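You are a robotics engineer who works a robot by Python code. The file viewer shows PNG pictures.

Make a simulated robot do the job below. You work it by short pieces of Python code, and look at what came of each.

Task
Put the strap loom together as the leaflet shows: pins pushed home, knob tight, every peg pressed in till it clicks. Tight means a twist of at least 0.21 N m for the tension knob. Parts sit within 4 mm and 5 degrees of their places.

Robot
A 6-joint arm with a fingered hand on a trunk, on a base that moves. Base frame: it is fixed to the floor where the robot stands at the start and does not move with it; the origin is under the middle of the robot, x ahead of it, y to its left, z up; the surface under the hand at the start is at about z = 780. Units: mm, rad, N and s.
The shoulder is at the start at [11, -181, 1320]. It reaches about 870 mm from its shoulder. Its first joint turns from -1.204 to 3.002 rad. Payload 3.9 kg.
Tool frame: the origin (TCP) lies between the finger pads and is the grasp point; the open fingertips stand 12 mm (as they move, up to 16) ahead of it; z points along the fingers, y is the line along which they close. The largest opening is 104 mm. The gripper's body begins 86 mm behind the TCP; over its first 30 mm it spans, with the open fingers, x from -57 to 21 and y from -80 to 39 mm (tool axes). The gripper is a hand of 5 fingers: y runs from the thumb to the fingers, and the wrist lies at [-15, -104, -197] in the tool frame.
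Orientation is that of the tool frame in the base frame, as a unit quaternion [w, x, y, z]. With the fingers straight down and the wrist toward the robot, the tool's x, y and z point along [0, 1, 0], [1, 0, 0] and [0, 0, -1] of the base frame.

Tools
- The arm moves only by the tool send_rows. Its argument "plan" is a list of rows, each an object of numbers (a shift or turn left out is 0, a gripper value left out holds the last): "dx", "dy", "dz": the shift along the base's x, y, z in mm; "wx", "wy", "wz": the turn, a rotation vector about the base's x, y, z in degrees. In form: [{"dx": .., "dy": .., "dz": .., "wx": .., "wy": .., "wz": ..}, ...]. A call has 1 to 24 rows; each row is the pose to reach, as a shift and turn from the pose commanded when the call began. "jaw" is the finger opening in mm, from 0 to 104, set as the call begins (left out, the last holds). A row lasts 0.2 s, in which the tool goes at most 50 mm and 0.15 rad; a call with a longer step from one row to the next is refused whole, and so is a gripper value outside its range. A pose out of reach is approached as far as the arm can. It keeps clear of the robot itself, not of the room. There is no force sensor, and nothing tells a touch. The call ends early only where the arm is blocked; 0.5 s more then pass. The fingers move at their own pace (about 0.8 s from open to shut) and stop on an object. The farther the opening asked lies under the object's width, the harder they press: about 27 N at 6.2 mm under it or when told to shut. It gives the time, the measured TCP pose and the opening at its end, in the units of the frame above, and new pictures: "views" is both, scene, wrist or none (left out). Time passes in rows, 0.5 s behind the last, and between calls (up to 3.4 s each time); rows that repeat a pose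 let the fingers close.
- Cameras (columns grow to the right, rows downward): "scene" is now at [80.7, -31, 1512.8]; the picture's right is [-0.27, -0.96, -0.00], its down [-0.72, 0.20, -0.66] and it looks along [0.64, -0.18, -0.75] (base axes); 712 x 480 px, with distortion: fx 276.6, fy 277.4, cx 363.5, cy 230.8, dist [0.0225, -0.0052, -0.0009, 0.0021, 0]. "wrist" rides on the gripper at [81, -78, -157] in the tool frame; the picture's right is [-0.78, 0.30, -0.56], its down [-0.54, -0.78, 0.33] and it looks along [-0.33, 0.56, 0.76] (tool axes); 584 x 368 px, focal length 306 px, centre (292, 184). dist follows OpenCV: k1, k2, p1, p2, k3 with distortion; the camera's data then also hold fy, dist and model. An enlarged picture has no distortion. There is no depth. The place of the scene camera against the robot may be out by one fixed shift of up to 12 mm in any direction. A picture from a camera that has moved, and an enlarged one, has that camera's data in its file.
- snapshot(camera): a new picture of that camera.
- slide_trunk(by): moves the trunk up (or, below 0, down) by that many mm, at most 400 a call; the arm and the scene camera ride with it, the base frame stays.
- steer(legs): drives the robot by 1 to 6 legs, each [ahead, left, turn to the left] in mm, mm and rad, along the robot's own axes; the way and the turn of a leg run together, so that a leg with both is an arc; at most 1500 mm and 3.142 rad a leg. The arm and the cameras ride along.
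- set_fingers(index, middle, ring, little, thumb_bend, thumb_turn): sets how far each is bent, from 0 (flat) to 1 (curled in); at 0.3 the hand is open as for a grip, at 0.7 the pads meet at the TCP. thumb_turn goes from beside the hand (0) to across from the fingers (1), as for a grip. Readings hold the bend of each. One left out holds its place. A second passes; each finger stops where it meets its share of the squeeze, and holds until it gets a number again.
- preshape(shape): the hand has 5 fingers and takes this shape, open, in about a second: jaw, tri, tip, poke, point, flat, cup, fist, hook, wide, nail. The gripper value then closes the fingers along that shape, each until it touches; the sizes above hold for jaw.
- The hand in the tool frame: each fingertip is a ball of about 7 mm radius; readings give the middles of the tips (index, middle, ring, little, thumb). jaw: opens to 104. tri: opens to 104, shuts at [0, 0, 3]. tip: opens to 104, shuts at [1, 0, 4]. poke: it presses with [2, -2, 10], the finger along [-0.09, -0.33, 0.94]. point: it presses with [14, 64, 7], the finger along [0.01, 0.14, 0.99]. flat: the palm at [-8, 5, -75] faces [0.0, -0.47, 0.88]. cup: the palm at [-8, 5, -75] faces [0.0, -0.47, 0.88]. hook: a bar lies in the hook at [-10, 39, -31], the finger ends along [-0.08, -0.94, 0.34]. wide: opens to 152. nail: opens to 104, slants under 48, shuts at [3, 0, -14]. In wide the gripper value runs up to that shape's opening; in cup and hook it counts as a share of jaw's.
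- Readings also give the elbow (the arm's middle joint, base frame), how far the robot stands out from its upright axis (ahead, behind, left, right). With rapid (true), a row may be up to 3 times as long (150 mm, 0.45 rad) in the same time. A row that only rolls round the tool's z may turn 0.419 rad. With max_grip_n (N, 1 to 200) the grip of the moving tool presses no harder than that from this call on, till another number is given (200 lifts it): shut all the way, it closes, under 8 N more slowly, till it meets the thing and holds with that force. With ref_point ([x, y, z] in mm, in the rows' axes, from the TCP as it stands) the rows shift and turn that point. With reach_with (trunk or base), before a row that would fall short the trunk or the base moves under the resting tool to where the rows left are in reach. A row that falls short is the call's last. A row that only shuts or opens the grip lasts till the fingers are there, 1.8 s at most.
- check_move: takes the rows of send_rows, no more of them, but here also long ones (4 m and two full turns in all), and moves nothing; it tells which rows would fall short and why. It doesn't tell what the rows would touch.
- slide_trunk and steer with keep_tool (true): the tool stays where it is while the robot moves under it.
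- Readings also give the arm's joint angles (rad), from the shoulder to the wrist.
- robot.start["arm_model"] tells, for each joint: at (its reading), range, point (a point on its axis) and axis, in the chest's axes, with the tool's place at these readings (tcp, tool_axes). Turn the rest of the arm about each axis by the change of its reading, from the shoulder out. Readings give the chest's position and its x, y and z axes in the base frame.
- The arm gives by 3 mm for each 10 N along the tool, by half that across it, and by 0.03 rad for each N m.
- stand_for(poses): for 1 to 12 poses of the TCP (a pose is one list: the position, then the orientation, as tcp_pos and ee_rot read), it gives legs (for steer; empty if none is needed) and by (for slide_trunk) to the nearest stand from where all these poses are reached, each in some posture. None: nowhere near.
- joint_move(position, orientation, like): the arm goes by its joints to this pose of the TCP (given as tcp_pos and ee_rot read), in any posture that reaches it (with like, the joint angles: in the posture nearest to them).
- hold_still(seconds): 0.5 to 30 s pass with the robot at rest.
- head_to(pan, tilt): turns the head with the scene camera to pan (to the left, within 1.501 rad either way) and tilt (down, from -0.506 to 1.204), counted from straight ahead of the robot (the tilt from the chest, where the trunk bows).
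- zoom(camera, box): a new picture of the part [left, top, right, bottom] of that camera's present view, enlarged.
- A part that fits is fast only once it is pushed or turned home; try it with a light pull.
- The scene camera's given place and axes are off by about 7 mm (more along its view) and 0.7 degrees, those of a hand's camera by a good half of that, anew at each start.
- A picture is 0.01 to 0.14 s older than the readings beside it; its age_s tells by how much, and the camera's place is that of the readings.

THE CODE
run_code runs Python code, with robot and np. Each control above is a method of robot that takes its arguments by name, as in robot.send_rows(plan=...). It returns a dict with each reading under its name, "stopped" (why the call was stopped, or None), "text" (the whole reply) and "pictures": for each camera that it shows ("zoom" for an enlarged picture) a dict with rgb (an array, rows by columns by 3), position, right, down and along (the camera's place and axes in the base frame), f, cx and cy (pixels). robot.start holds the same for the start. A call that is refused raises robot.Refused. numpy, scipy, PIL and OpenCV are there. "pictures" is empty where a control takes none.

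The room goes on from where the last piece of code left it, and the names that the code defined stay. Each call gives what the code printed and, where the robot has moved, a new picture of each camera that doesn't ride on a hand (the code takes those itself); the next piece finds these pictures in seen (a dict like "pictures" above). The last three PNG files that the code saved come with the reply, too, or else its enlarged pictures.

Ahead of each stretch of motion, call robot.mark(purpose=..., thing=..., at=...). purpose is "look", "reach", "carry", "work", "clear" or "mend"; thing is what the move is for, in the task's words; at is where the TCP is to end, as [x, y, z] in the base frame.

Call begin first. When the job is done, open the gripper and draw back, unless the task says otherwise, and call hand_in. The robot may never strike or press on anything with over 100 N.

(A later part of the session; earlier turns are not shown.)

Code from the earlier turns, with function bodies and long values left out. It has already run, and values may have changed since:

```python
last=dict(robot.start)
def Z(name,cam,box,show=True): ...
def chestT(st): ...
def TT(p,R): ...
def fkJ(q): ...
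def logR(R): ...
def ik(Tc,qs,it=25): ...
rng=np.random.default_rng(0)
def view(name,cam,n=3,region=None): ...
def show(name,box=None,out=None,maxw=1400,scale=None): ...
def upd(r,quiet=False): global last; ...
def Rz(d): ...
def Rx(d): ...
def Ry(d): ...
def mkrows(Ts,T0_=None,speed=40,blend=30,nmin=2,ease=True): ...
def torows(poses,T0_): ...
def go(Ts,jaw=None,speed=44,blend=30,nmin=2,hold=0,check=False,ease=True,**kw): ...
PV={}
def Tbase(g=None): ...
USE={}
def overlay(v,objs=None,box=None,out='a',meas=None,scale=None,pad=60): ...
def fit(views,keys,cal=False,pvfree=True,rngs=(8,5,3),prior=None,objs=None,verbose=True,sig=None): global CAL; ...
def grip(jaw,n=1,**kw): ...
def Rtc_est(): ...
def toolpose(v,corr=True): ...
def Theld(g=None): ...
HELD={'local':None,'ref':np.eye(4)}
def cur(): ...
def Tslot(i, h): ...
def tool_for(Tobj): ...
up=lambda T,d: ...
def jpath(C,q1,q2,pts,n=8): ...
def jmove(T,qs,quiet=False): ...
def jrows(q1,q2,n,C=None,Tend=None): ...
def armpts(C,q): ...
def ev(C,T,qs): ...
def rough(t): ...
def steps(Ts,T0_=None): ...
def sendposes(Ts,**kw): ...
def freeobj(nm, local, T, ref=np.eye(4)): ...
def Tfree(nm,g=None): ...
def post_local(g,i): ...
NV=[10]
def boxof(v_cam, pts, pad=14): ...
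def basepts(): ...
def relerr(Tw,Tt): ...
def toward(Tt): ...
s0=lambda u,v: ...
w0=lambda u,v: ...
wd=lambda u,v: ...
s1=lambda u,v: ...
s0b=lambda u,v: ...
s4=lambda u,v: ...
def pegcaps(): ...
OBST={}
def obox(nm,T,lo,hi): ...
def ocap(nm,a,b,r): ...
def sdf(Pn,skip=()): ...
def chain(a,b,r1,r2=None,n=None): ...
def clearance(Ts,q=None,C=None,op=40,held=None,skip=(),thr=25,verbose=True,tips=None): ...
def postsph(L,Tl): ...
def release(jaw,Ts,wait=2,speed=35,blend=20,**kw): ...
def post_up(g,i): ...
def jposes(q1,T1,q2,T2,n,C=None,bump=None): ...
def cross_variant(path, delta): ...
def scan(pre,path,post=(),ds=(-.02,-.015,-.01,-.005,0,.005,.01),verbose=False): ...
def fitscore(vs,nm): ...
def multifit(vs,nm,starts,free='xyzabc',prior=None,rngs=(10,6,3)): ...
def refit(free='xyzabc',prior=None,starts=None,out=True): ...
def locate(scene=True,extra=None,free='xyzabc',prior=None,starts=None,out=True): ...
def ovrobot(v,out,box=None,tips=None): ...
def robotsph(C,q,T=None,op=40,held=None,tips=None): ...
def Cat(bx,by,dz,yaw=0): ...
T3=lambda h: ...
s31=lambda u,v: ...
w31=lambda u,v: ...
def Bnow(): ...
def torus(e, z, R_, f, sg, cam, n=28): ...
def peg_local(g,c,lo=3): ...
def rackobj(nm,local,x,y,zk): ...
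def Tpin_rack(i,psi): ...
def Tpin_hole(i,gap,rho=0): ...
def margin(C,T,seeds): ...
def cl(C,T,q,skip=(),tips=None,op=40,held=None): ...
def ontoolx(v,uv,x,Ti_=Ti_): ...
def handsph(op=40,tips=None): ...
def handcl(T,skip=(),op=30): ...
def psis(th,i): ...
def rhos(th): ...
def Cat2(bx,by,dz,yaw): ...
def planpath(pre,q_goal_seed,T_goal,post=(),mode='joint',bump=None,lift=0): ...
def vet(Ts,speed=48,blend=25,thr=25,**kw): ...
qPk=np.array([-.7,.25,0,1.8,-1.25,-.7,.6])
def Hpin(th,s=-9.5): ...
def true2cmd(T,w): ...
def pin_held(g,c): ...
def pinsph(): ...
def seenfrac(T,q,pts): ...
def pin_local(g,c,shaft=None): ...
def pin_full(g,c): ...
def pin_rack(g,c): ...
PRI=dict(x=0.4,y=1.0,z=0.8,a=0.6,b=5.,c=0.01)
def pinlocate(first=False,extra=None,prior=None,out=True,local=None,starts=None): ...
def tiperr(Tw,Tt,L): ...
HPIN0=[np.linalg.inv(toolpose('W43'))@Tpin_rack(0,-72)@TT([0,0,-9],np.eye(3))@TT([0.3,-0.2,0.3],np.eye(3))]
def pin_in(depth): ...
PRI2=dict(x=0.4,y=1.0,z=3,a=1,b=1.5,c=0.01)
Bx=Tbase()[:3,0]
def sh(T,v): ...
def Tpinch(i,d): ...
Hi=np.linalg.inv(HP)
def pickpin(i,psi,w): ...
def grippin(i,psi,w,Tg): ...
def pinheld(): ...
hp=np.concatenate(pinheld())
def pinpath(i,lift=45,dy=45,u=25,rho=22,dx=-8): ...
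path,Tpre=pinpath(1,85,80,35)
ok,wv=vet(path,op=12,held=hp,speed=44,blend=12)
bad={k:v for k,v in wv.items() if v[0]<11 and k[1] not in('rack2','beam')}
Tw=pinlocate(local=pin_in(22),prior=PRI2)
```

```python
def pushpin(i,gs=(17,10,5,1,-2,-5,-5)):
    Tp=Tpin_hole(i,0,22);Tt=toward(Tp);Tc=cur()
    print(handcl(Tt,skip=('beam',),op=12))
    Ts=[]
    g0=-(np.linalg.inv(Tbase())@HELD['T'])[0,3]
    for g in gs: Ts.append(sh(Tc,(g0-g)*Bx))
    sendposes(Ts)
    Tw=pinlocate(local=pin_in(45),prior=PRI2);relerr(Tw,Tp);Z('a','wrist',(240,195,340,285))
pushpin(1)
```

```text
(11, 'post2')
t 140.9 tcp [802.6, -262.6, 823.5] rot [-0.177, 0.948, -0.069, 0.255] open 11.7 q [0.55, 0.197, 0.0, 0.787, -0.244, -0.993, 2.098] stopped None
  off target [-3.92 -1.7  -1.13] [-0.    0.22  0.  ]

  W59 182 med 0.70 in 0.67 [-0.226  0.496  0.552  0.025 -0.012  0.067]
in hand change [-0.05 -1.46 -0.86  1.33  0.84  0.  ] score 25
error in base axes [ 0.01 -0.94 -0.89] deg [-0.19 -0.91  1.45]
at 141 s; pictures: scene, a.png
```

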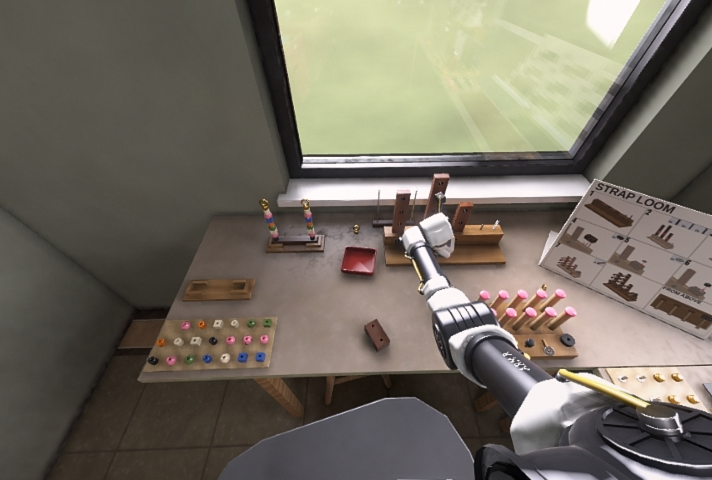

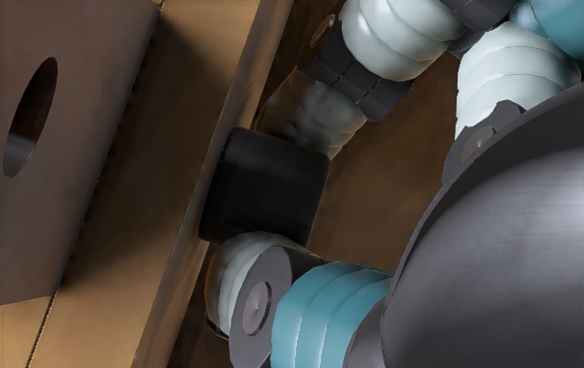

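```python
Tc=cur()
sendposes([sh(Tc,-2*Bx),sh(Tc,-4*Bx),sh(Tc,-4*Bx),sh(Tc,-4*Bx),sh(Tc,-5.5*Bx),sh(Tc,-7*Bx)],max_grip_n=5)
Tw=pinlocate(local=pin_in(45),prior=PRI2);relerr(Tw,Tpin_hole(1,0,22));Z('a','wrist',(240,195,340,285))
```

```text
t 142.6 tcp [799.9, -262.4, 823.6] rot [-0.179, 0.948, -0.069, 0.256] open 11.2 q [0.518, 0.197, 0.0, 0.843, -0.239, -1.016, 2.096] stopped None
  off target [2.36 0.62 1.72] [-0.03 -0.14  0.07]

  W60 196 med 0.60 in 0.65 [ 0.251 -0.239  0.189  0.056 -0.043 -0.008]
in hand change [ 0.07 -1.62  0.67 -0.47 -0.59  0.  ] score 27
error in base axes [-2.57 -0.9   0.34] deg [-0.21  0.93  0.34]
at 143 s; pictures: scene, a.png
```

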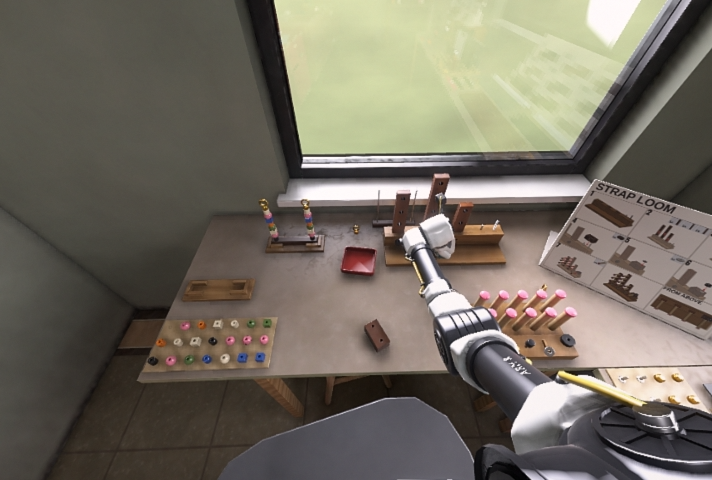

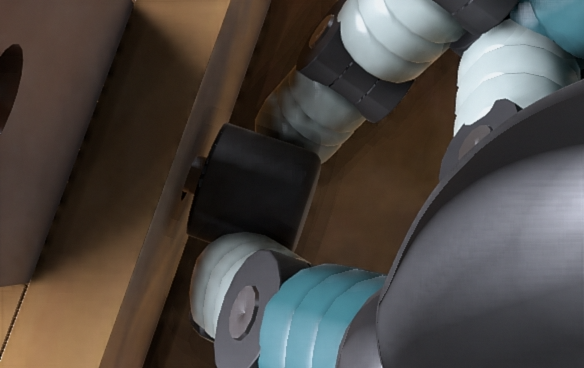

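```python
Tc=cur();sendposes([sh(Tc,3*Bx),sh(Tc,5.5*Bx)],max_grip_n=18)
Z('a','wrist',(240,195,340,285))
def leavepin(i):
    Tc=cur();Tb=sh(Tc,-30*Bx+[0,0,4])
    robot.mark(purpose='clear',thing=['first','second','third'][i]+' pin',at=[float(v) for v in Tb[:3,3]])
    sendposes([Tc,Tc,sh(Tc,-10*Bx),Tb],jaw=34.)
    Th=Tpin_hole(i,0,22);ocap(f'pinH{i}',(Th@[0,0,-1,1])[:3],(Th@[0,0,-8,1])[:3],9)
    Z('b','wrist',(170,160,320,255))
leavepin(1)
i=2;Tg=Tpin_rack(2,-66)@Hi;Tapp=Tg@TT([0,0,-25],np.eye(3));Tb2=sh(cur(),-30*Bx+[0,0,31])
for lift,u,dy,dx in((70,35,30,0),(90,45,50,0),(100,50,30,0),(90,45,70,-5),(110,60,10,0)):
    Tapp2=sh(Tg@TT([0,0,-75],np.eye(3)),[dx,dy,u])
    path=planpath([Tb2],qPk,Tapp2,post=[Tapp],lift=lift);print(lift,u,dy,Tapp2[:3,3].round(0))
    vet(path,op=34,speed=44)
```

```text
t 143.3 tcp [801.9, -263.4, 824.9] rot [-0.178, 0.948, -0.071, 0.255] open 11.2 q [0.538, 0.197, 0.0, 0.812, -0.243, -1.007, 2.096] stopped None
  off target [-2.31  0.52 -0.43] [ 0.1   0.15 -0.14]
t 145.6 tcp [775.9, -263.0, 828.6] rot [-0.178, 0.948, -0.07, 0.255] open 34.4 q [0.407, 0.202, 0.0, 1.037, -0.22, -1.101, 2.091] stopped None
  off target [ 2.37 -0.71  2.33] [-0.05 -0.18 -0.01]
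70 35 30 [ 426. -345.  910.]
ikerr 0.0 q end [-0.86  0.63  1.66 -1.33 -0.68  1.08] min [-0.93  0.22  1.12 -1.33 -1.29  0.73] max [ 0.37  0.63  2.03 -0.19 -0.68  2.08] 
  close: {('hand', 'cap0'): (-6, 10), ('hand', 'peg0'): (1, 10), ('hand', 'cap1'): (14, 11), ('hand', 'cap5'): (2, 12), ('hand', 'peg5'): (14, 12), ('hand', 'cap6'): (13, 14), ('hand', 'peg6'): (19, 24), ('hand', 'pin2'): (18, 24)}
 rows 25 sv 0.26 dq 0.19 every row is in reach
90 45 50 [ 426. -325.  920.]
ikerr 0.0 q end [-0.86  0.63  1.66 -1.33 -0.68  1.08] min [-0.92  0.22  1.12 -1.33 -1.33  0.6 ] max [ 0.37  0.63  2.11 -0.18 -0.68  2.08] 
  close: {('hand', 'cap0'): (17, 10), ('hand', 'cap5'): (20, 12), ('hand', 'peg6'): (19, 25), ('hand', 'pin2'): (18, 25)}
 rows 26 sv 0.26 dq 0.19 every row is in reach
100 50 30 [ 426. -345.  925.]
ikerr 0.1 q end [-0.86  0.63  1.66 -1.33 -0.68  1.08] min [-0.96  0.22  1.12 -1.33 -1.37  0.71] max [ 0.37  0.63  2.14 -0.18 -0.68  2.08] 
  close: {('hand', 'cap0'): (25, 9), ('hand', 'peg6'): (19, 24), ('hand', 'pin2'): (18, 24)}
 rows 25 sv 0.26 dq 0.20 every row is in reach
90 45 70 [ 421. -305.  920.]
ikerr 0.1 q end [-0.86  0.63  1.66 -1.33 -0.68  1.08] min [-0.9   0.22  1.12 -1.33 -1.32  0.53] max [ 0.37  0.63  2.12 -0.19 -0.68  2.08] 
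  close: {('hand', 'cap5'): (23, 13), ('hand', 'peg6'): (19, 25), ('hand', 'pin2'): (18, 25)}
 rows 26 sv 0.24 dq 0.19 every row is in reach
110 60 10 [ 426. -365.  935.]
ikerr 0.0 q end [-0.86  0.63  1.66 -1.33 -0.68  1.08] min [-1.02  0.22  1.12 -1.33 -1.41  0.81] max [ 0.37  0.89  2.17 -0.18 -0.68  2.08] 
  close: {('hand', 'peg6'): (19, 24), ('hand', 'pin2'): (18, 24)}
 rows 25 sv 0.15 dq 0.19 every row is in reach
at 146 s; pictures: scene, a.png, b.png
```

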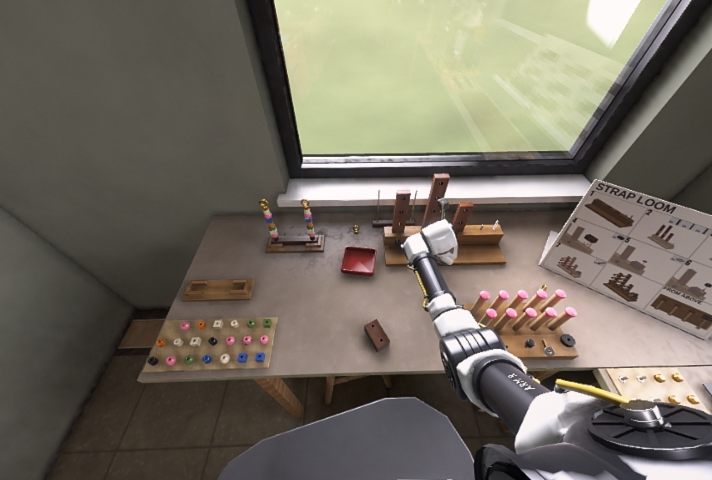

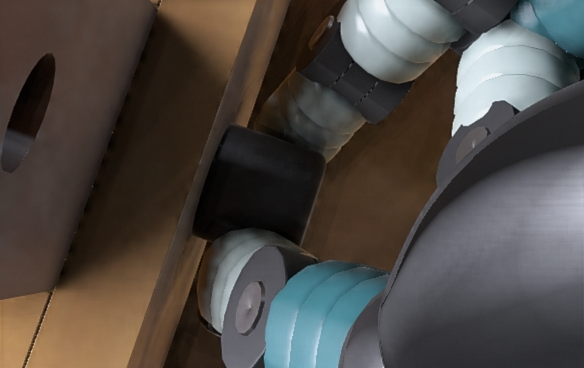

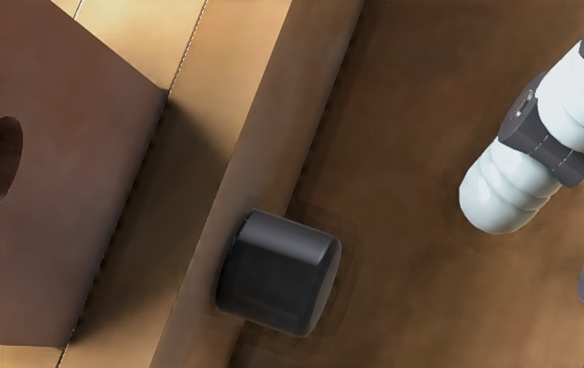

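```python
Tapp2=sh(Tg@TT([0,0,-75],np.eye(3)),[0,30,50])
path=planpath([Tb2],qPk,Tapp2,post=[Tapp],lift=100)
print(OBST['washer'],OBST['knob']);clearance([Tg],q=np.array([-.86,.63,0,1.66,-1.33,-.68,1.08]),op=34,thr=40)
robot.mark(purpose='reach',thing='third pin',at=[float(v) for v in Tg[:3,3]])
go(path,speed=44)
NV[0]+=1;w=f'W{NV[0]}';view(w,'wrist',3);USE[w]=['pin2','peg5','peg6','peg7','peg0','peg1','base','up2','up3'];fit([w],[],rngs=(10,6,3));overlay(w,out='a')
print((np.linalg.inv(Tg)@toolpose(w)).round(2))
view('wash2','wrist',6,(150,230,330,368));PV['wash2']=PV[w].copy();show('wash2',out='b')
```

```text
('b', array([[   1.,    0.,    0., -436.],
       [   0.,    1.,    0.,  485.],
       [   0.,    0.,    1., -809.],
       [   0.,    0.,    0.,    1.]]), array([11.5,  0. ,  5. ]), array([23.5, 12. ,  5. ])) ('b', array([[   1. ,    0. ,    0. , -457. ],
       [   0. ,    1. ,    0. ,  542.5],
       [   0. ,    0. ,    1. , -809. ],
       [   0. ,    0. ,    0. ,    1. ]]), array([ 0.,  0., 10.]), array([20., 20., 10.]))
ikerr 0.0 q end [-0.82  0.66  1.57 -1.37 -0.65  1.17] min [-0.82  0.66  1.57 -1.37 -0.65  1.17] max [-0.82  0.66  1.57 -1.37 -0.65  1.17] 
  close: {('hand', 'rack'): (34, 0), ('hand', 'peg5'): (37, 0), ('hand', 'peg6'): (12, 0), ('hand', 'peg7'): (17, 0), ('hand', 'cap5'): (37, 0), ('hand', 'cap6'): (24, 0), ('hand', 'cap7'): (27, 0), ('hand', 'rack2'): (19, 0), ('hand', 'pin2'): (7, 0), ('hand', 'washer'): (24, 0)}
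t 152.1 tcp [442.2, -414.1, 847.0] rot [0.419, 0.475, 0.725, -0.271] open 34.4 q [-0.85, 0.607, 0.0, 1.672, -1.328, -0.686, 1.058] stopped None
  off target [-2.15  0.84 -3.22] [ 0.16 -0.19 -0.25]

  W61 404 med 0.57 in 0.71 [ 0.801 -0.589 -0.182  0.051 -0.156  0.044]
a box (659, 0, 1714, 849) scale 1.178
[[  1.    -0.01   0.     3.22]
 [  0.01   1.    -0.    -1.04]
 [ -0.     0.     1.   -24.08]
 [  0.     0.     0.     1.  ]]
at 152 s; pictures: scene, a.png, b.png
```

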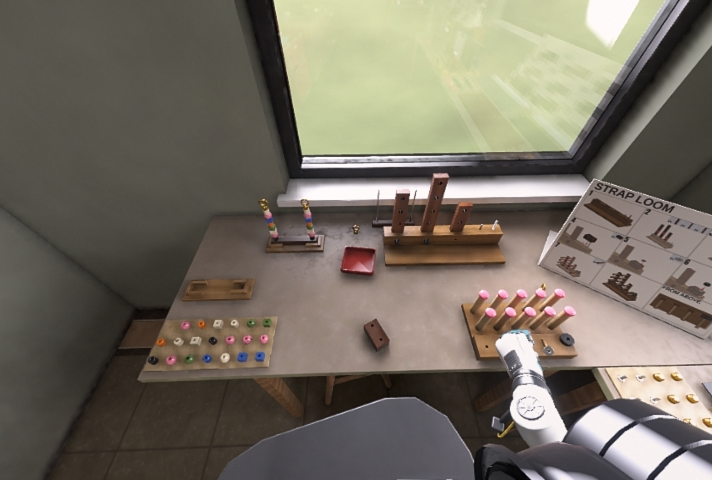

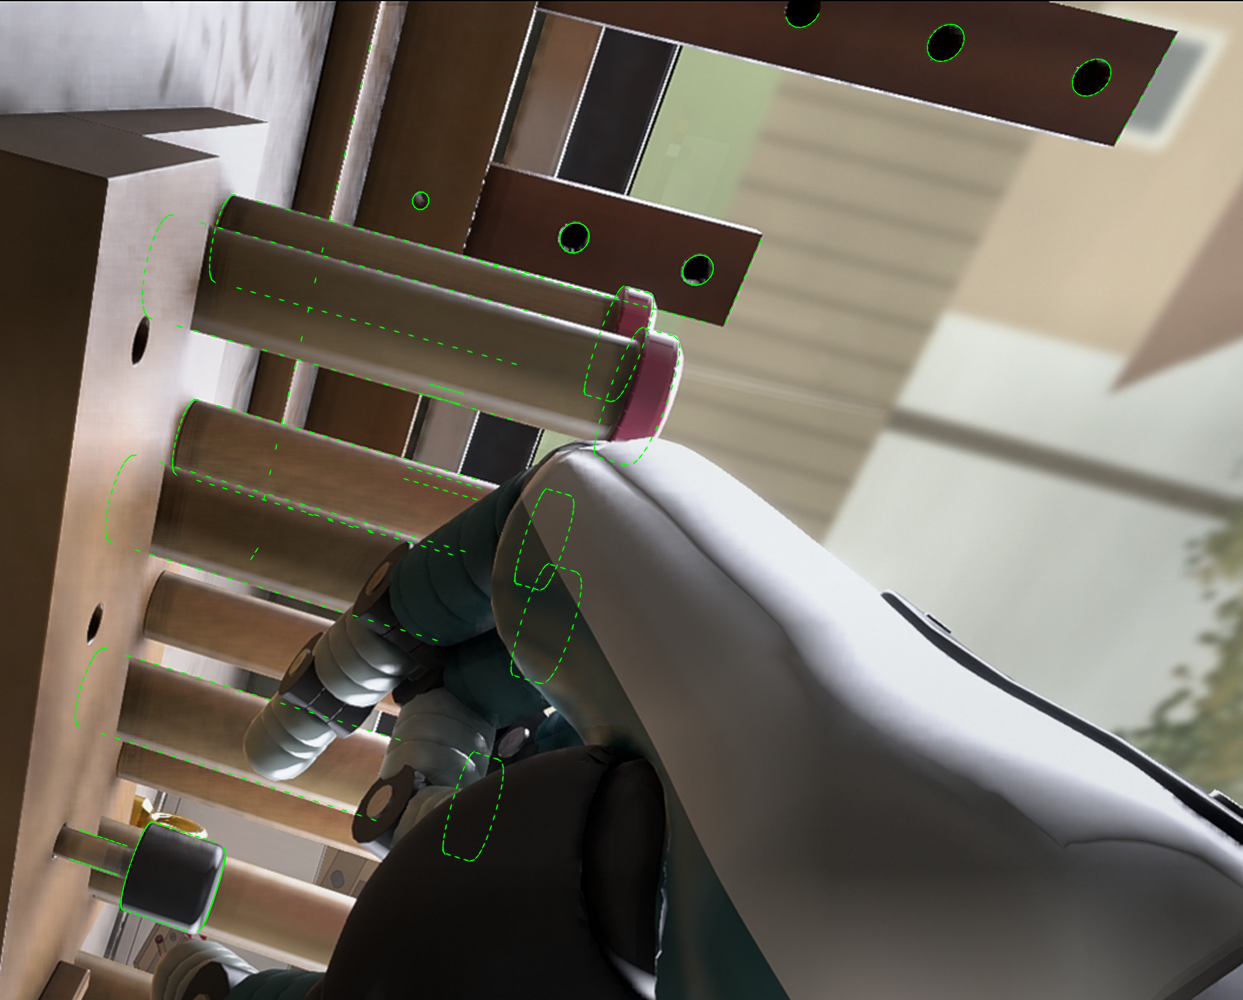

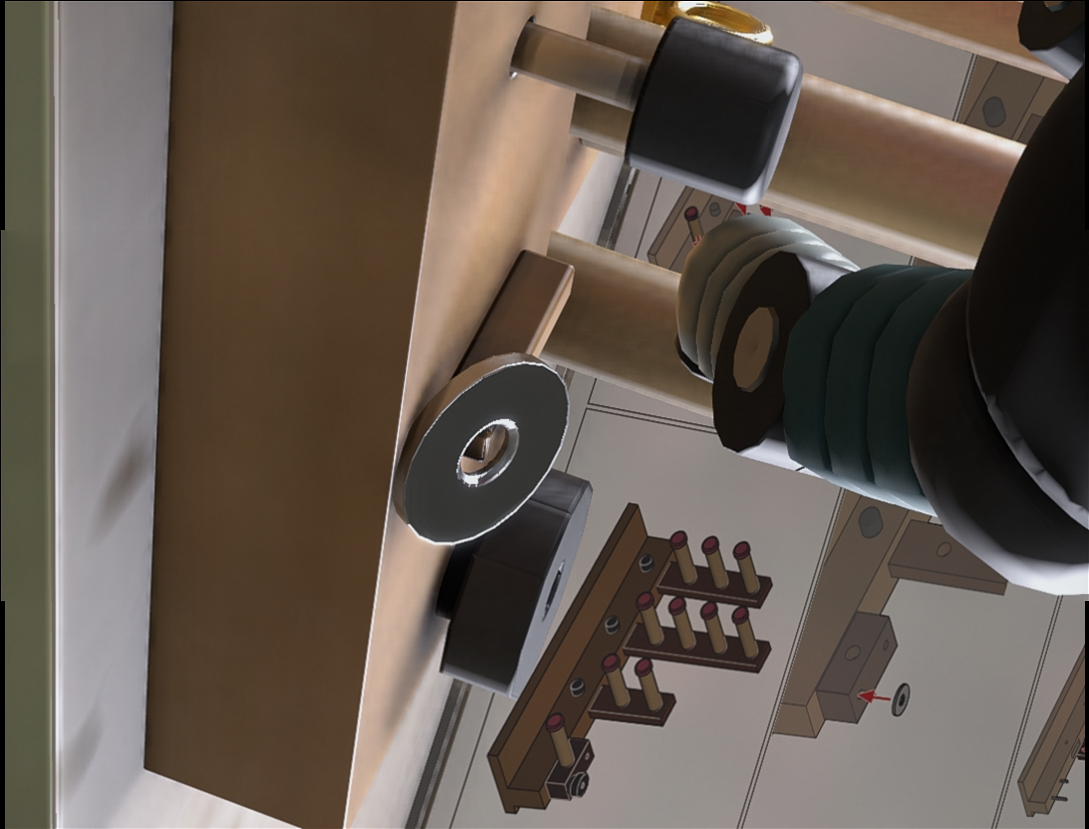

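```python
Tg,w=pickpin(2,-66,w)
view('wash3','wrist',6,(150,230,330,368));PV['wash3']=PV[w].copy();show('wash3',out='b')
e=(np.linalg.inv(Tg)@toolpose(w))[:3,3]
if np.abs(e).max()<3:
    w=grippin(2,-66,w,Tg)
    OBST.pop('pin2',None);hp=np.concatenate(pinheld())
    for a in ((85,80,35),(100,60,60),(110,50,70),(100,100,50),(90,60,80)):
        path,Tpre=pinpath(2,*a);print(a);vet(path,op=12,held=hp,speed=44,blend=12)
```

```text
t 153.2 tcp [453.5, -433.7, 840.4] rot [0.419, 0.469, 0.728, -0.273] open 34.4 q [-0.819, 0.653, 0.0, 1.597, -1.339, -0.653, 1.121] stopped None
  off target [ 2.41 -0.16  0.53] [-0.13  0.15  0.29]

  W62 234 med 0.48 in 0.74 [-0.295 -0.657 -0.275  0.026 -0.097  0.012]
tool err [-0.72  1.05  0.48]
t 154.3 tcp [451.4, -432.6, 839.4] rot [0.418, 0.473, 0.725, -0.275] open 10.7 q [-0.822, 0.649, 0.0, 1.602, -1.332, -0.661, 1.114] stopped None
  off target [-1.3  -0.26  1.28] [-0.08  0.21 -0.29]
[[1.2, 11.5, 5.5], [-8.4, -4.5, -47.9], [-24.8, -6.6, -54.4], [-36.4, -8.0, -62.2], [-0.8, -18.3, 3.2]]

  W63 218 med 0.63 in 0.69 [ 0.083 -0.479 -0.398  0.026 -0.19   0.078]
tool err [-0.94 -0.75 -0.94]
(85, 80, 35)
ikerr 0.1 q end [ 0.31  0.4   1.07  0.   -1.04  2.03] min [-0.94  0.4   1.07 -1.28 -1.24  0.66] max [ 0.31  0.77  2.06  0.02 -0.69  2.05] 
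  close: {('hand', 'peg6'): (14, 0), ('hand', 'peg7'): (24, 0), ('hand', 'cap6'): (14, 1), ('held', 'table'): (14, 0), ('held', 'rack2'): (-14, 0), ('hand', 'cap7'): (24, 1), ('hand', 'cap5'): (24, 2), ('held', 'peg5'): (12, 8), ('held', 'peg6'): (10, 8), ('held', 'cap5'): (12, 8), ('held', 'cap6'): (4, 8), ('held', 'cap0'): (10, 11), ('held', 'cap1'): (5, 12), ('held', 'peg0'): (12, 11), ('held', 'peg1'): (13, 11), ('hand', 'cap1'): (9, 14), ('hand', 'peg1'): (18, 14), ('hand', 'cap0'): (20, 16), ('hand', 'foot'): (14, 25), ('held', 'beam'): (5, 25), ('held', 'foot'): (17, 25), ('held', 'post3'): (19, 25)}
 rows 26 sv 0.26 dq 0.20 every row is in reach
(100, 60, 60)
ikerr 0.4 q end [ 0.31  0.4   1.07  0.   -1.04  2.03] min [-1.    0.4   1.07 -1.28 -1.32  0.77] max [ 0.31  1.24  2.15  0.03 -0.69  2.05] 
  close: {('hand', 'peg6'): (14, 0), ('hand', 'peg7'): (24, 0), ('hand', 'cap6'): (14, 1), ('held', 'table'): (14, 0), ('held', 'rack2'): (-14, 0), ('hand', 'cap7'): (22, 1), ('held', 'cap6'): (16, 7), ('held', 'cap1'): (25, 12), ('hand', 'foot'): (14, 25), ('held', 'beam'): (5, 25), ('held', 'foot'): (17, 25), ('held', 'post3'): (19, 25)}
 rows 26 sv 0.01 dq 0.17 every row is in reach
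(110, 50, 70)
ikerr 274.4 q end [-1.15  2.46  1.43  0.69 -0.42  3.  ] min [-1.15  0.69  1.43 -1.28 -1.37  0.87] max [-0.68  2.46  2.17  0.69 -0.42  3.  ] 
  close: {('hand', 'peg6'): (14, 0), ('hand', 'peg7'): (24, 0), ('hand', 'cap6'): (14, 1), ('held', 'table'): (14, 0), ('held', 'rack2'): (-14, 0), ('hand', 'cap7'): (22, 1), ('hand', 'foot'): (14, 25), ('held', 'beam'): (5, 25), ('held', 'foot'): (17, 25), ('held', 'post3'): (19, 25)}
 rows 26 sv 0.01 dq 0.47 would fall short: row 4, 5, 6, 7 (row 4: joint 1 at its end (1 is at the shoulder); short by 31.0 mm and 0.244 rad; another posture of the arm reaches the last pose; with reach_with the robot looks for a place from which
(100, 100, 50)
ikerr 0.1 q end [ 0.31  0.4   1.07  0.   -1.04  2.03] min [-0.94  0.4   1.07 -1.28 -1.27  0.53] max [ 0.31  0.77  2.15  0.03 -0.69  2.05] 
  close: {('hand', 'peg6'): (14, 0), ('hand', 'peg7'): (24, 0), ('hand', 'cap6'): (14, 1), ('held', 'table'): (15, 0), ('held', 'rack2'): (-13, 0), ('hand', 'cap7'): (24, 1), ('hand', 'cap5'): (25, 2), ('held', 'peg5'): (5, 8), ('held', 'cap5'): (-2, 8), ('held', 'cap0'): (5, 11), ('held', 'peg0'): (12, 11), ('hand', 'cap0'): (22, 15), ('hand', 'foot'): (14, 25), ('held', 'beam'): (5, 25), ('held', 'foot'): (17, 25), ('held', 'post3'): (19, 25)}
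 rows 26 sv 0.26 dq 0.23 every row is in reach
(90, 60, 80)
ikerr 274.4 q end [-1.15  2.46  1.43  0.69 -0.42  3.  ] min [-1.15  0.7   1.43 -1.28 -1.38  0.81] max [-0.86  2.46  2.18  0.69 -0.42  3.  ] 
  close: {('hand', 'peg6'): (14, 0), ('hand', 'peg7'): (24, 0), ('hand', 'cap6'): (14, 1), ('held', 'table'): (15, 0), ('held', 'rack2'): (-14, 0), ('hand', 'cap7'): (22, 1), ('hand', 'foot'): (14, 25), ('held', 'beam'): (5, 25), ('held', 'foot'): (17, 25), ('held', 'post3'): (19, 25)}
 rows 26 sv 0.00 dq 0.28 would fall short: row 4, 5, 6 (row 4: joint 1 at its end (1 is at the shoulder); short by 8.0 mm and 0.07 rad; another posture of the arm reaches the last pose; with reach_with the robot looks for a place from which the
at 154 s; pictures: scene, b.png, a.png
```

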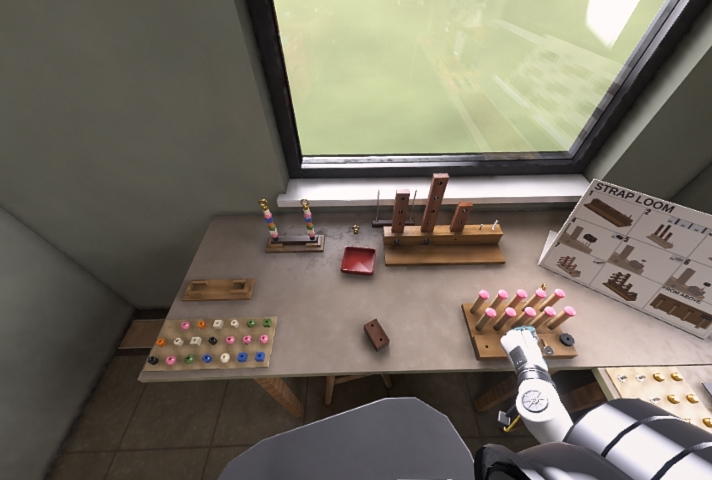

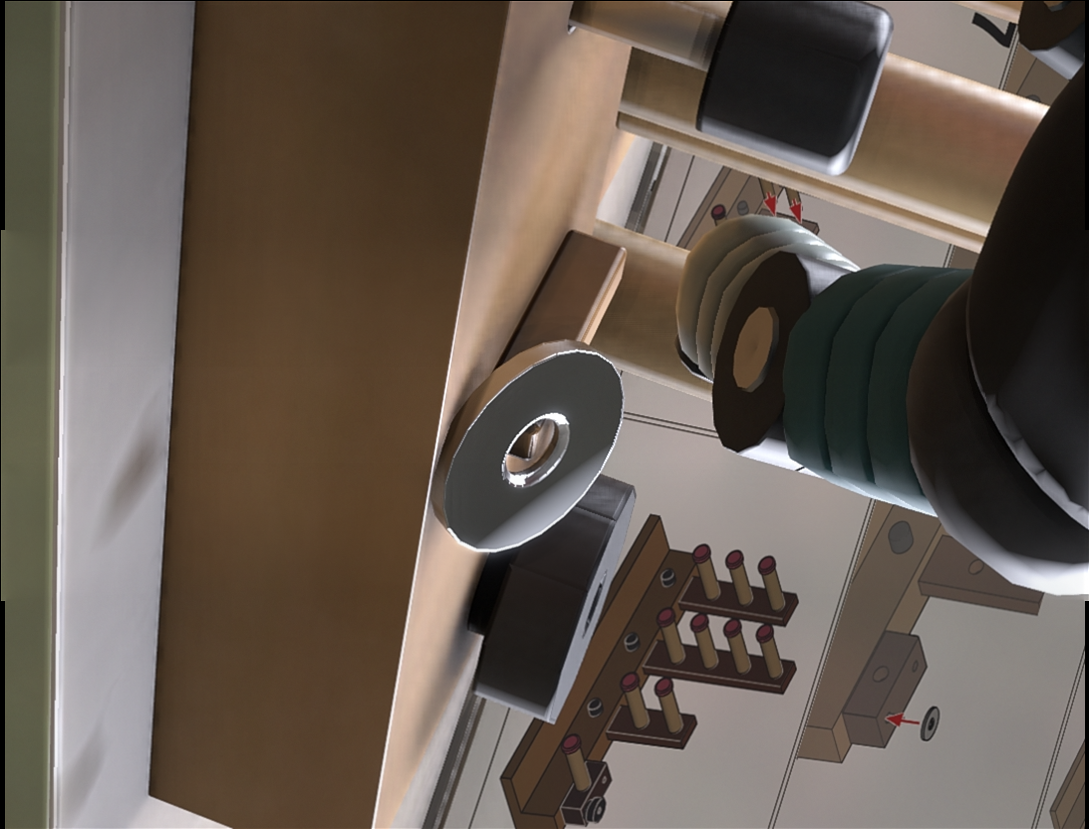

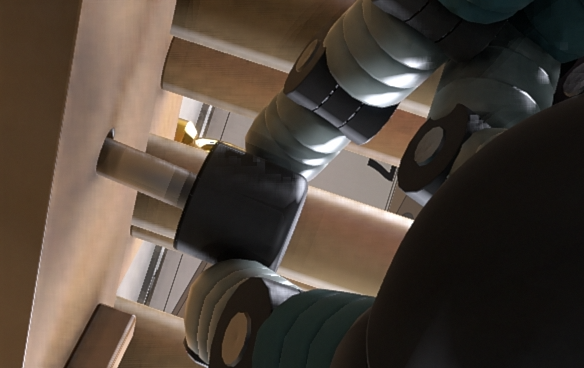

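```python
def evalpath(Ts,q=None,C=None,T0=None,speed=44,blend=12,ign=(),first=0,lastn=0,**kw):
    ps=mkrows(Ts,T0,speed=speed,blend=blend);ps2=ps[first:len(ps)-lastn]
    C=chestT(last) if C is None else C;q=np.array(last['joint angles']) if q is None else q;Ci=np.linalg.inv(C);qs=[];we=0
    for T in ps: q,e=ik(Ci@T,q,40);qs.append(q);we=max(we,e)
    w,_=clearance(list(zip(ps,qs))[first:len(ps)-lastn],C=C,thr=40,verbose=False,**kw)
    w={k:v for k,v in w.items() if k[1] not in ign};qs=np.array(qs)
    sv=min(np.linalg.svd(fkJ(q)[2],compute_uv=False)[-1] for q in qs);k=min(w,key=lambda k:w[k][0]) if w else None
    return dict(n=len(ps),err=round(we,1),sv=round(sv,2),dq=round(np.abs(np.diff(qs,axis=0)).max(),2),cl=w[k][0] if k else 40,who=(k,w.get(k)),q1min=round(qs[:,1].min(),2),qend=qs[-1])
Tc=cur();Tpre=tool_for(Tpin_hole(2,52,22));res=[]
for lift in(90,115):
  for dy in(50,80):
    for u in(35,55):
      for rz,ry in((0,0),(15,0),(0,12),(15,12),(25,10),(15,-12)):
        T1=up(Tc,42);T2=sh(T1,[-4,dy,u]);T2[:3,:3]=Rz(rz)@T2[:3,:3]@Ry(ry)
        try: path=planpath([T1,T2],[.4,0.3,0,1.1,-.1,-1.1,2.1],up(Tpre@TT([-25,0,-15],np.eye(3)),15),post=[Tpre],lift=lift)
        except AssertionError: continue
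        r=evalpath(path,op=12,held=hp,first=3,lastn=3);res.append(((lift,dy,u,rz,ry),r))
res=[x for x in res if x[1]['err']<1 and x[1]['sv']>0.15];res.sort(key=lambda x:-x[1]['cl'])
for a,r in res[:8]: print(a,{k:v for k,v in r.items() if k!='qend'})
```

```text
(115, 80, 35, 0, 0) {'n': 26, 'err': np.float64(0.1), 'sv': np.float64(0.2), 'dq': np.float64(0.21), 'cl': 11, 'who': (('held', 'cap5'), (11, 4)), 'q1min': np.float64(0.4)}
(90, 80, 55, 0, 0) {'n': 26, 'err': np.float64(0.1), 'sv': np.float64(0.22), 'dq': np.float64(0.22), 'cl': 10, 'who': (('held', 'cap6'), (10, 5)), 'q1min': np.float64(0.4)}
(90, 80, 55, 15, -12) {'n': 28, 'err': np.float64(0.1), 'sv': np.float64(0.19), 'dq': np.float64(0.15), 'cl': 10, 'who': (('held', 'cap6'), (10, 3)), 'q1min': np.float64(0.4)}
(90, 80, 35, 0, 0) {'n': 26, 'err': np.float64(0.1), 'sv': np.float64(0.26), 'dq': np.float64(0.21), 'cl': 6, 'who': (('held', 'cap6'), (6, 5)), 'q1min': np.float64(0.4)}
(90, 50, 35, 15, -12) {'n': 28, 'err': np.float64(0.1), 'sv': np.float64(0.18), 'dq': np.float64(0.16), 'cl': 5, 'who': (('held', 'cap7'), (5, 3)), 'q1min': np.float64(0.4)}
(90, 80, 35, 15, -12) {'n': 28, 'err': np.float64(0.0), 'sv': np.float64(0.25), 'dq': np.float64(0.17), 'cl': 0, 'who': (('held', 'cap6'), (0, 4)), 'q1min': np.float64(0.4)}
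(90, 50, 35, 0, 0) {'n': 25, 'err': np.float64(0.1), 'sv': np.float64(0.18), 'dq': np.float64(0.19), 'cl': -2, 'who': (('held', 'cap6'), (-2, 3)), 'q1min': np.float64(0.4)}
at 154 s; pictures: none, as the robot has not moved
```

```python
import time
t0=time.time();res=[]
def mk2(a):
    lift,dx,dy,u,rz,ry,rx=a
    T1=up(Tc,42);T2=sh(T1,[dx,dy,u]);T2[:3,:3]=Rz(rz)@T2[:3,:3]@Ry(ry)@Rx(rx)
    return planpath([T1,T2],[.4,0.3,0,1.1,-.1,-1.1,2.1],up(Tpre@TT([-25,0,-15],np.eye(3)),15),post=[Tpre],lift=lift)
best=None;a0=np.array([110,-4,85,50,0,0,0.])
for it in range(150):
    a=a0+rng.normal(size=7)*[12,8,15,10,7,7,6]
    try: path=mk2(a)
    except AssertionError: continue
    r=evalpath(path,op=12,held=hp,first=3,lastn=3)
    sc=min(r['cl'],24)+min(r['sv'],.22)*100-r['err']*10-0.7*r['n']
    if best is None or sc>best[0]: best=(sc,a,r);a0=a
    if time.time()-t0>40: break
print(it,best[1].round(0),best[2])
```

```text
149 [147. -21.  17.  51. -10. -27.   2.] {'n': 29, 'err': np.float64(0.0), 'sv': np.float64(0.24), 'dq': np.float64(0.16), 'cl': 24, 'who': (('hand', 'cap6'), (24, 0)), 'q1min': np.float64(0.4), 'qend': array([ 0.309,  0.397,  0.   ,  1.07 ,  0.003, -1.035,  2.029])}
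at 154 s; pictures: none, as the robot has not moved
```

```python
path=mk2(best[1]);print(np.array([p[:3,3] for p in path]).round(0)[::2].tolist())
ok,wv=vet(path,op=12,held=hp,speed=44,blend=12)
def runposes(poses,**kw):
    Tc=cur();nc=int(np.ceil(len(poses)/24));per=int(np.ceil(len(poses)/nc));ref=Tc
    for i in range(nc):
        ch=poses[i*per:(i+1)*per];r=upd(robot.send_rows(plan=torows(ch,ref),**(kw if i==0 else {})),quiet=i<nc-1);ref=ch[-1]
        if r['stopped']: print(r['text']);break
    e=cur();print('  off target',(e[:3,3]-poses[-1][:3,3]).round(2),np.degrees(logR(e[:3,:3]@poses[-1][:3,:3].T)).round(2));return r
if ok:
    robot.mark(purpose='carry',thing='third pin',at=[float(v) for v in Tpre[:3,3]])
    Tc=cur();poses=[Tc]+[up(Tc,z) for z in(5,14,26)]+mkrows(path,up(Tc,26),46,12)[1:]
    print(len(poses),steps(poses));runposes(poses)
    Tw=pinlocate();tiperr(Tw,Tpin_hole(2,52,22),45.8);overlay(HELD['w'],out='a')
```

```text
[[452.0, -434.0, 881.0], [445.0, -428.0, 956.0], [475.0, -442.0, 986.0], [509.0, -445.0, 995.0], [548.0, -438.0, 986.0], [592.0, -422.0, 961.0], [640.0, -400.0, 922.0], [691.0, -372.0, 871.0], [746.0, -357.0, 825.0]]
ikerr 0.0 q end [ 0.31  0.4   1.07  0.   -1.04  2.03] min [-0.93  0.4   1.07 -1.46 -1.52  0.73] max [ 0.31  0.79  2.05  0.02 -0.69  2.05] 
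  close: {('hand', 'peg6'): (14, 0), ('hand', 'peg7'): (24, 0), ('hand', 'cap6'): (14, 1), ('held', 'table'): (14, 0), ('held', 'rack2'): (-14, 0), ('hand', 'cap7'): (21, 1), ('hand', 'foot'): (14, 28), ('held', 'beam'): (5, 28), ('held', 'foot'): (17, 28), ('held', 'post3'): (19, 28)}
 rows 29 sv 0.24 dq 0.16 every row is in reach
30 (np.float64(29.291064470002762), np.float64(0.13571418343324415))
t 162.1 tcp [745.7, -357.4, 823.5] rot [-0.178, 0.947, -0.075, 0.257] open 10.1 q [0.302, 0.393, 0.0, 1.089, -0.009, -1.049, 2.037] stopped None
  off target [ 1.74 -1.47 -1.34] [-0.16  0.28 -0.11]

  W64 159 med 0.37 in 0.87 [-0.353  0.204  0.089 -0.009 -0.016 -0.005]
in hand change [-0.08 -0.85  0.15 -0.53  3.43  0.  ] score 23
tip error [ 1.54 -2.2   1.58] axis deg (left, up) [-1.88  2.73]
a box (124, 21, 821, 429) scale 2.009
at 162 s; pictures: scene, a.png
```

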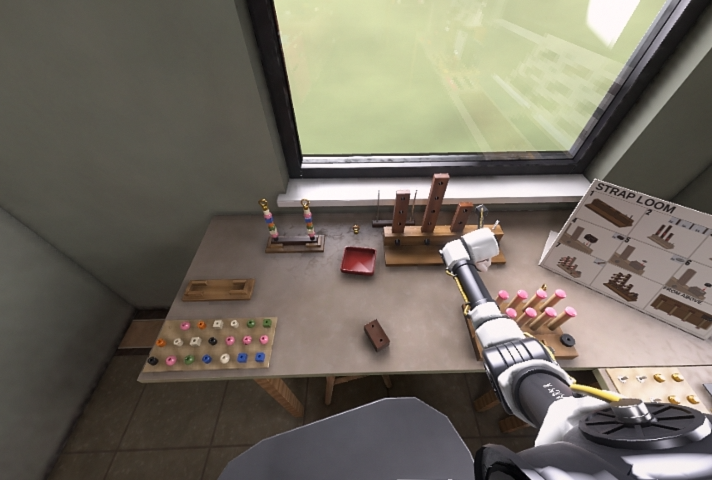

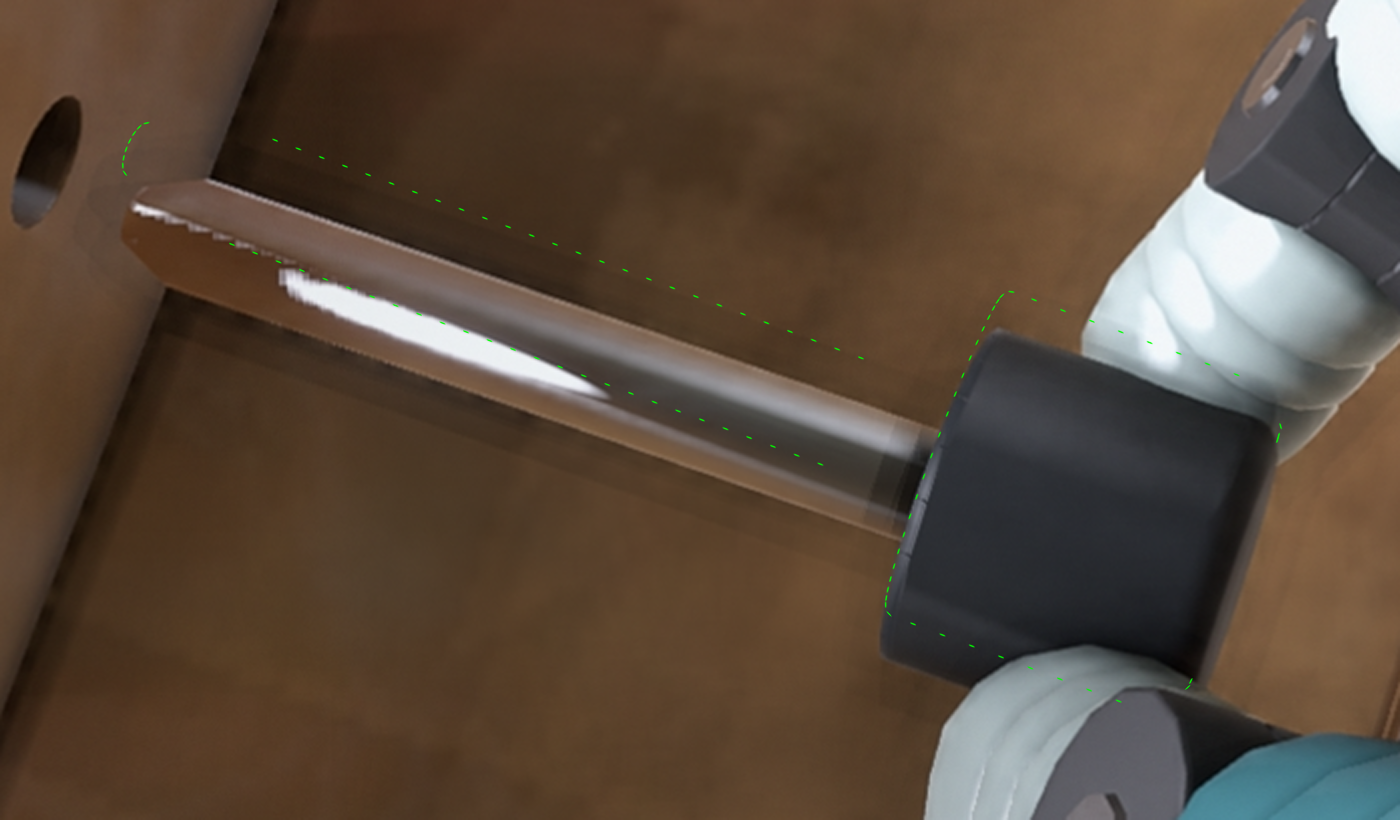

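```python
PRI3=dict(PRI,y=3.0,a=1.5)
Tw=pinlocate(prior=PRI3,starts=[(0,y,0,a,b,0) for y in(2,3.2,-3) for a in(0,-1.5,1.5) for b in(0,)]);tiperr(Tw,Tpin_hole(2,52,22),45.8);overlay(HELD['w'],out='a');print(last['fingertips'])
```

```text
W65 159 med 0.36 in 0.87 [-0.353  0.204  0.09  -0.009 -0.015 -0.005]
in hand change [ 0.27 -3.02 -0.38 -0.54 -0.62  0.  ] score 55
tip error [ 1.09  1.13 -0.89] axis deg (left, up) [-0.38 -1.04]
a box (124, 55, 818, 449) scale 2.017
[[1.0, 9.4, 3.3], [-8.3, -1.7, -59.3], [-24.5, -4.2, -64.9], [-36.8, -6.2, -70.4], [-0.5, -16.4, 3.4]]
at 162 s; pictures: a.png
```

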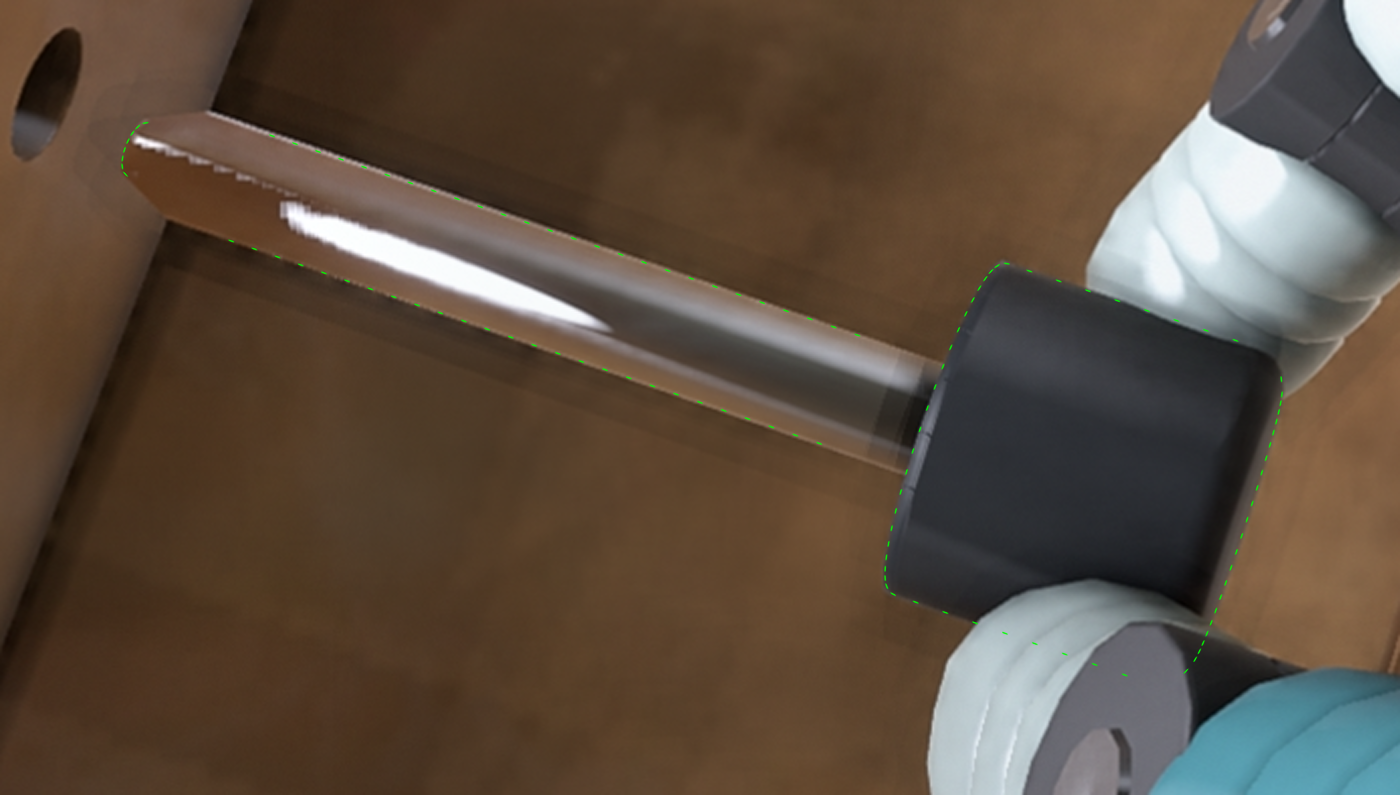

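```python
HPIN0[0]=Theld().copy()
robot.mark(purpose='work',thing='third pin',at=[float(v) for v in toward(Tpin_hole(2,0,22))[:3,3]])
sendposes([toward(Tpin_hole(2,g,22)) for g in (49.5,47,44,40,33,24)])
Tw=pinlocate(local=pin_in(22),prior=PRI2);relerr(Tw,Tpin_hole(2,24,22));overlay(HELD['w'],box=(0,0,860,560),out='a')
```

```text
t 164.6 tcp [772.7, -361.3, 825.0] rot [-0.182, 0.944, -0.071, 0.267] open 0.0 q [0.408, 0.382, 0.0, 0.932, -0.019, -0.969, 2.007] stopped None
  off target [-0.33 -0.23  1.06] [ 0.25 -0.2   0.01]

  W66 184 med 0.41 in 0.74 [ 0.378  0.53   0.068 -0.01  -0.118 -0.023]
in hand change [0. 0. 0. 0. 0. 0.] score 0
error in base axes [0.6  0.14 1.12] deg [ 0.26 -0.25  0.  ]
a box (0, 0, 860, 560) scale 1.628
at 165 s; pictures: scene, a.png
```

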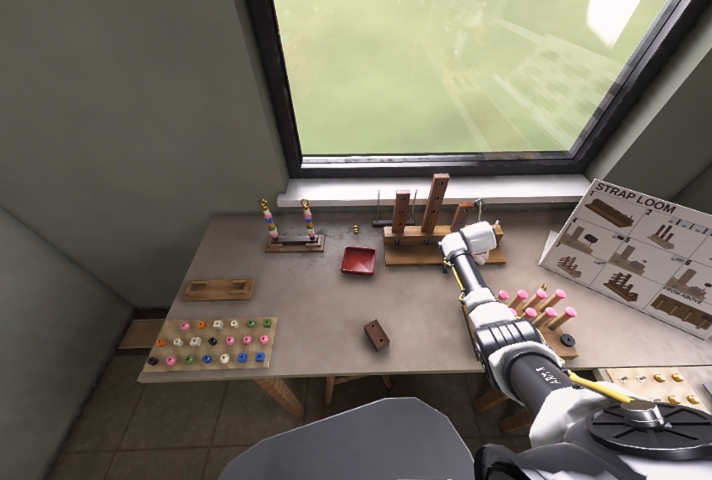

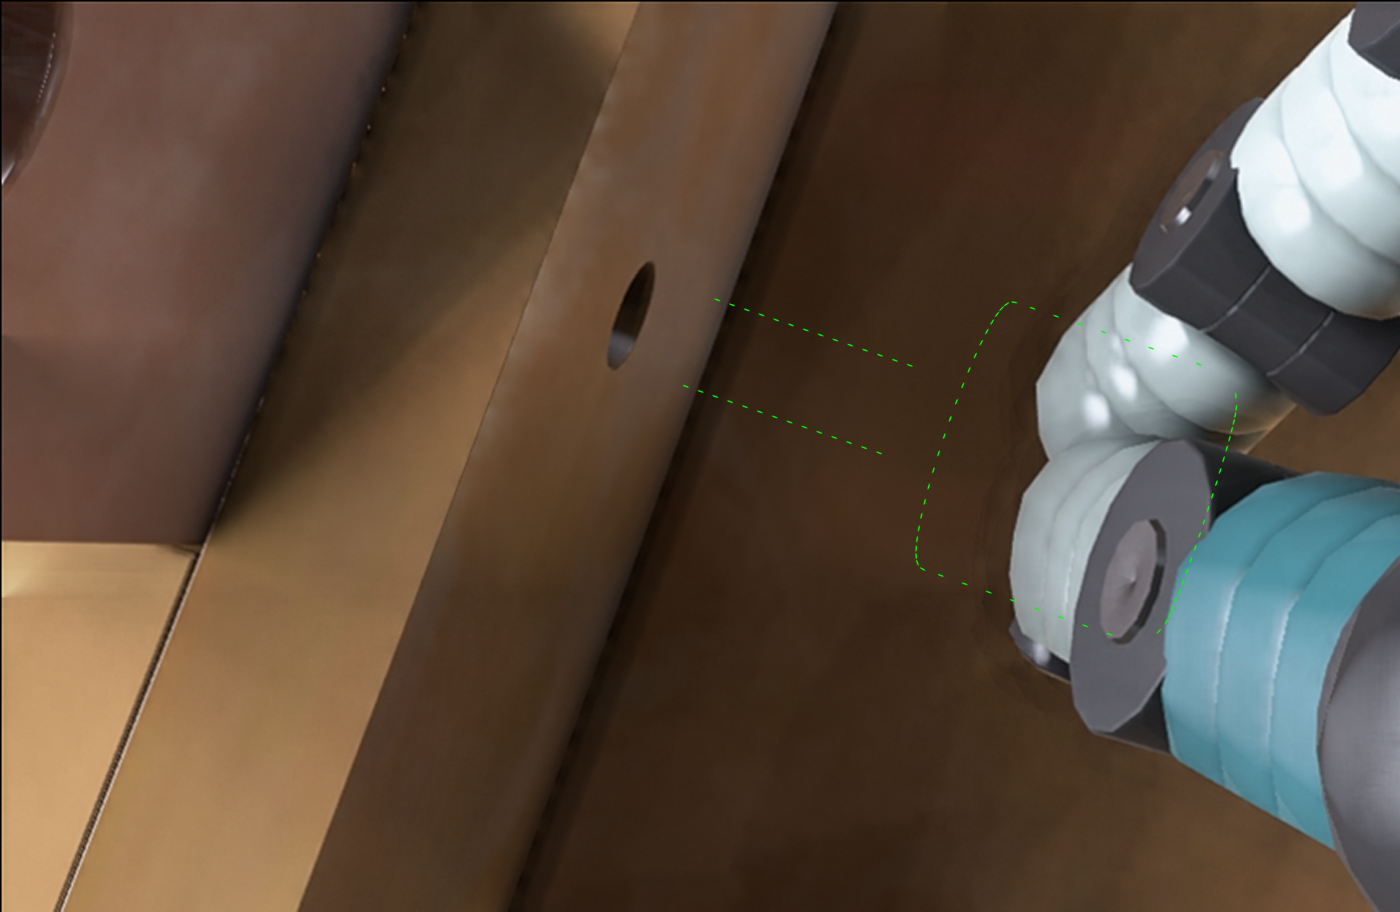

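```python
show('W66',out='a');view('SL','scene',3);show('SL',box=(300,480,2000,1250),out='b');print(last['fingertips'])
```

```text
[[1.6, 3.5, 4.3], [-9.6, -3.5, -50.1], [-25.6, -7.7, -57.0], [-36.0, -8.3, -63.7], [-1.2, -5.8, 3.2]]
at 165 s; pictures: a.png, b.png
```

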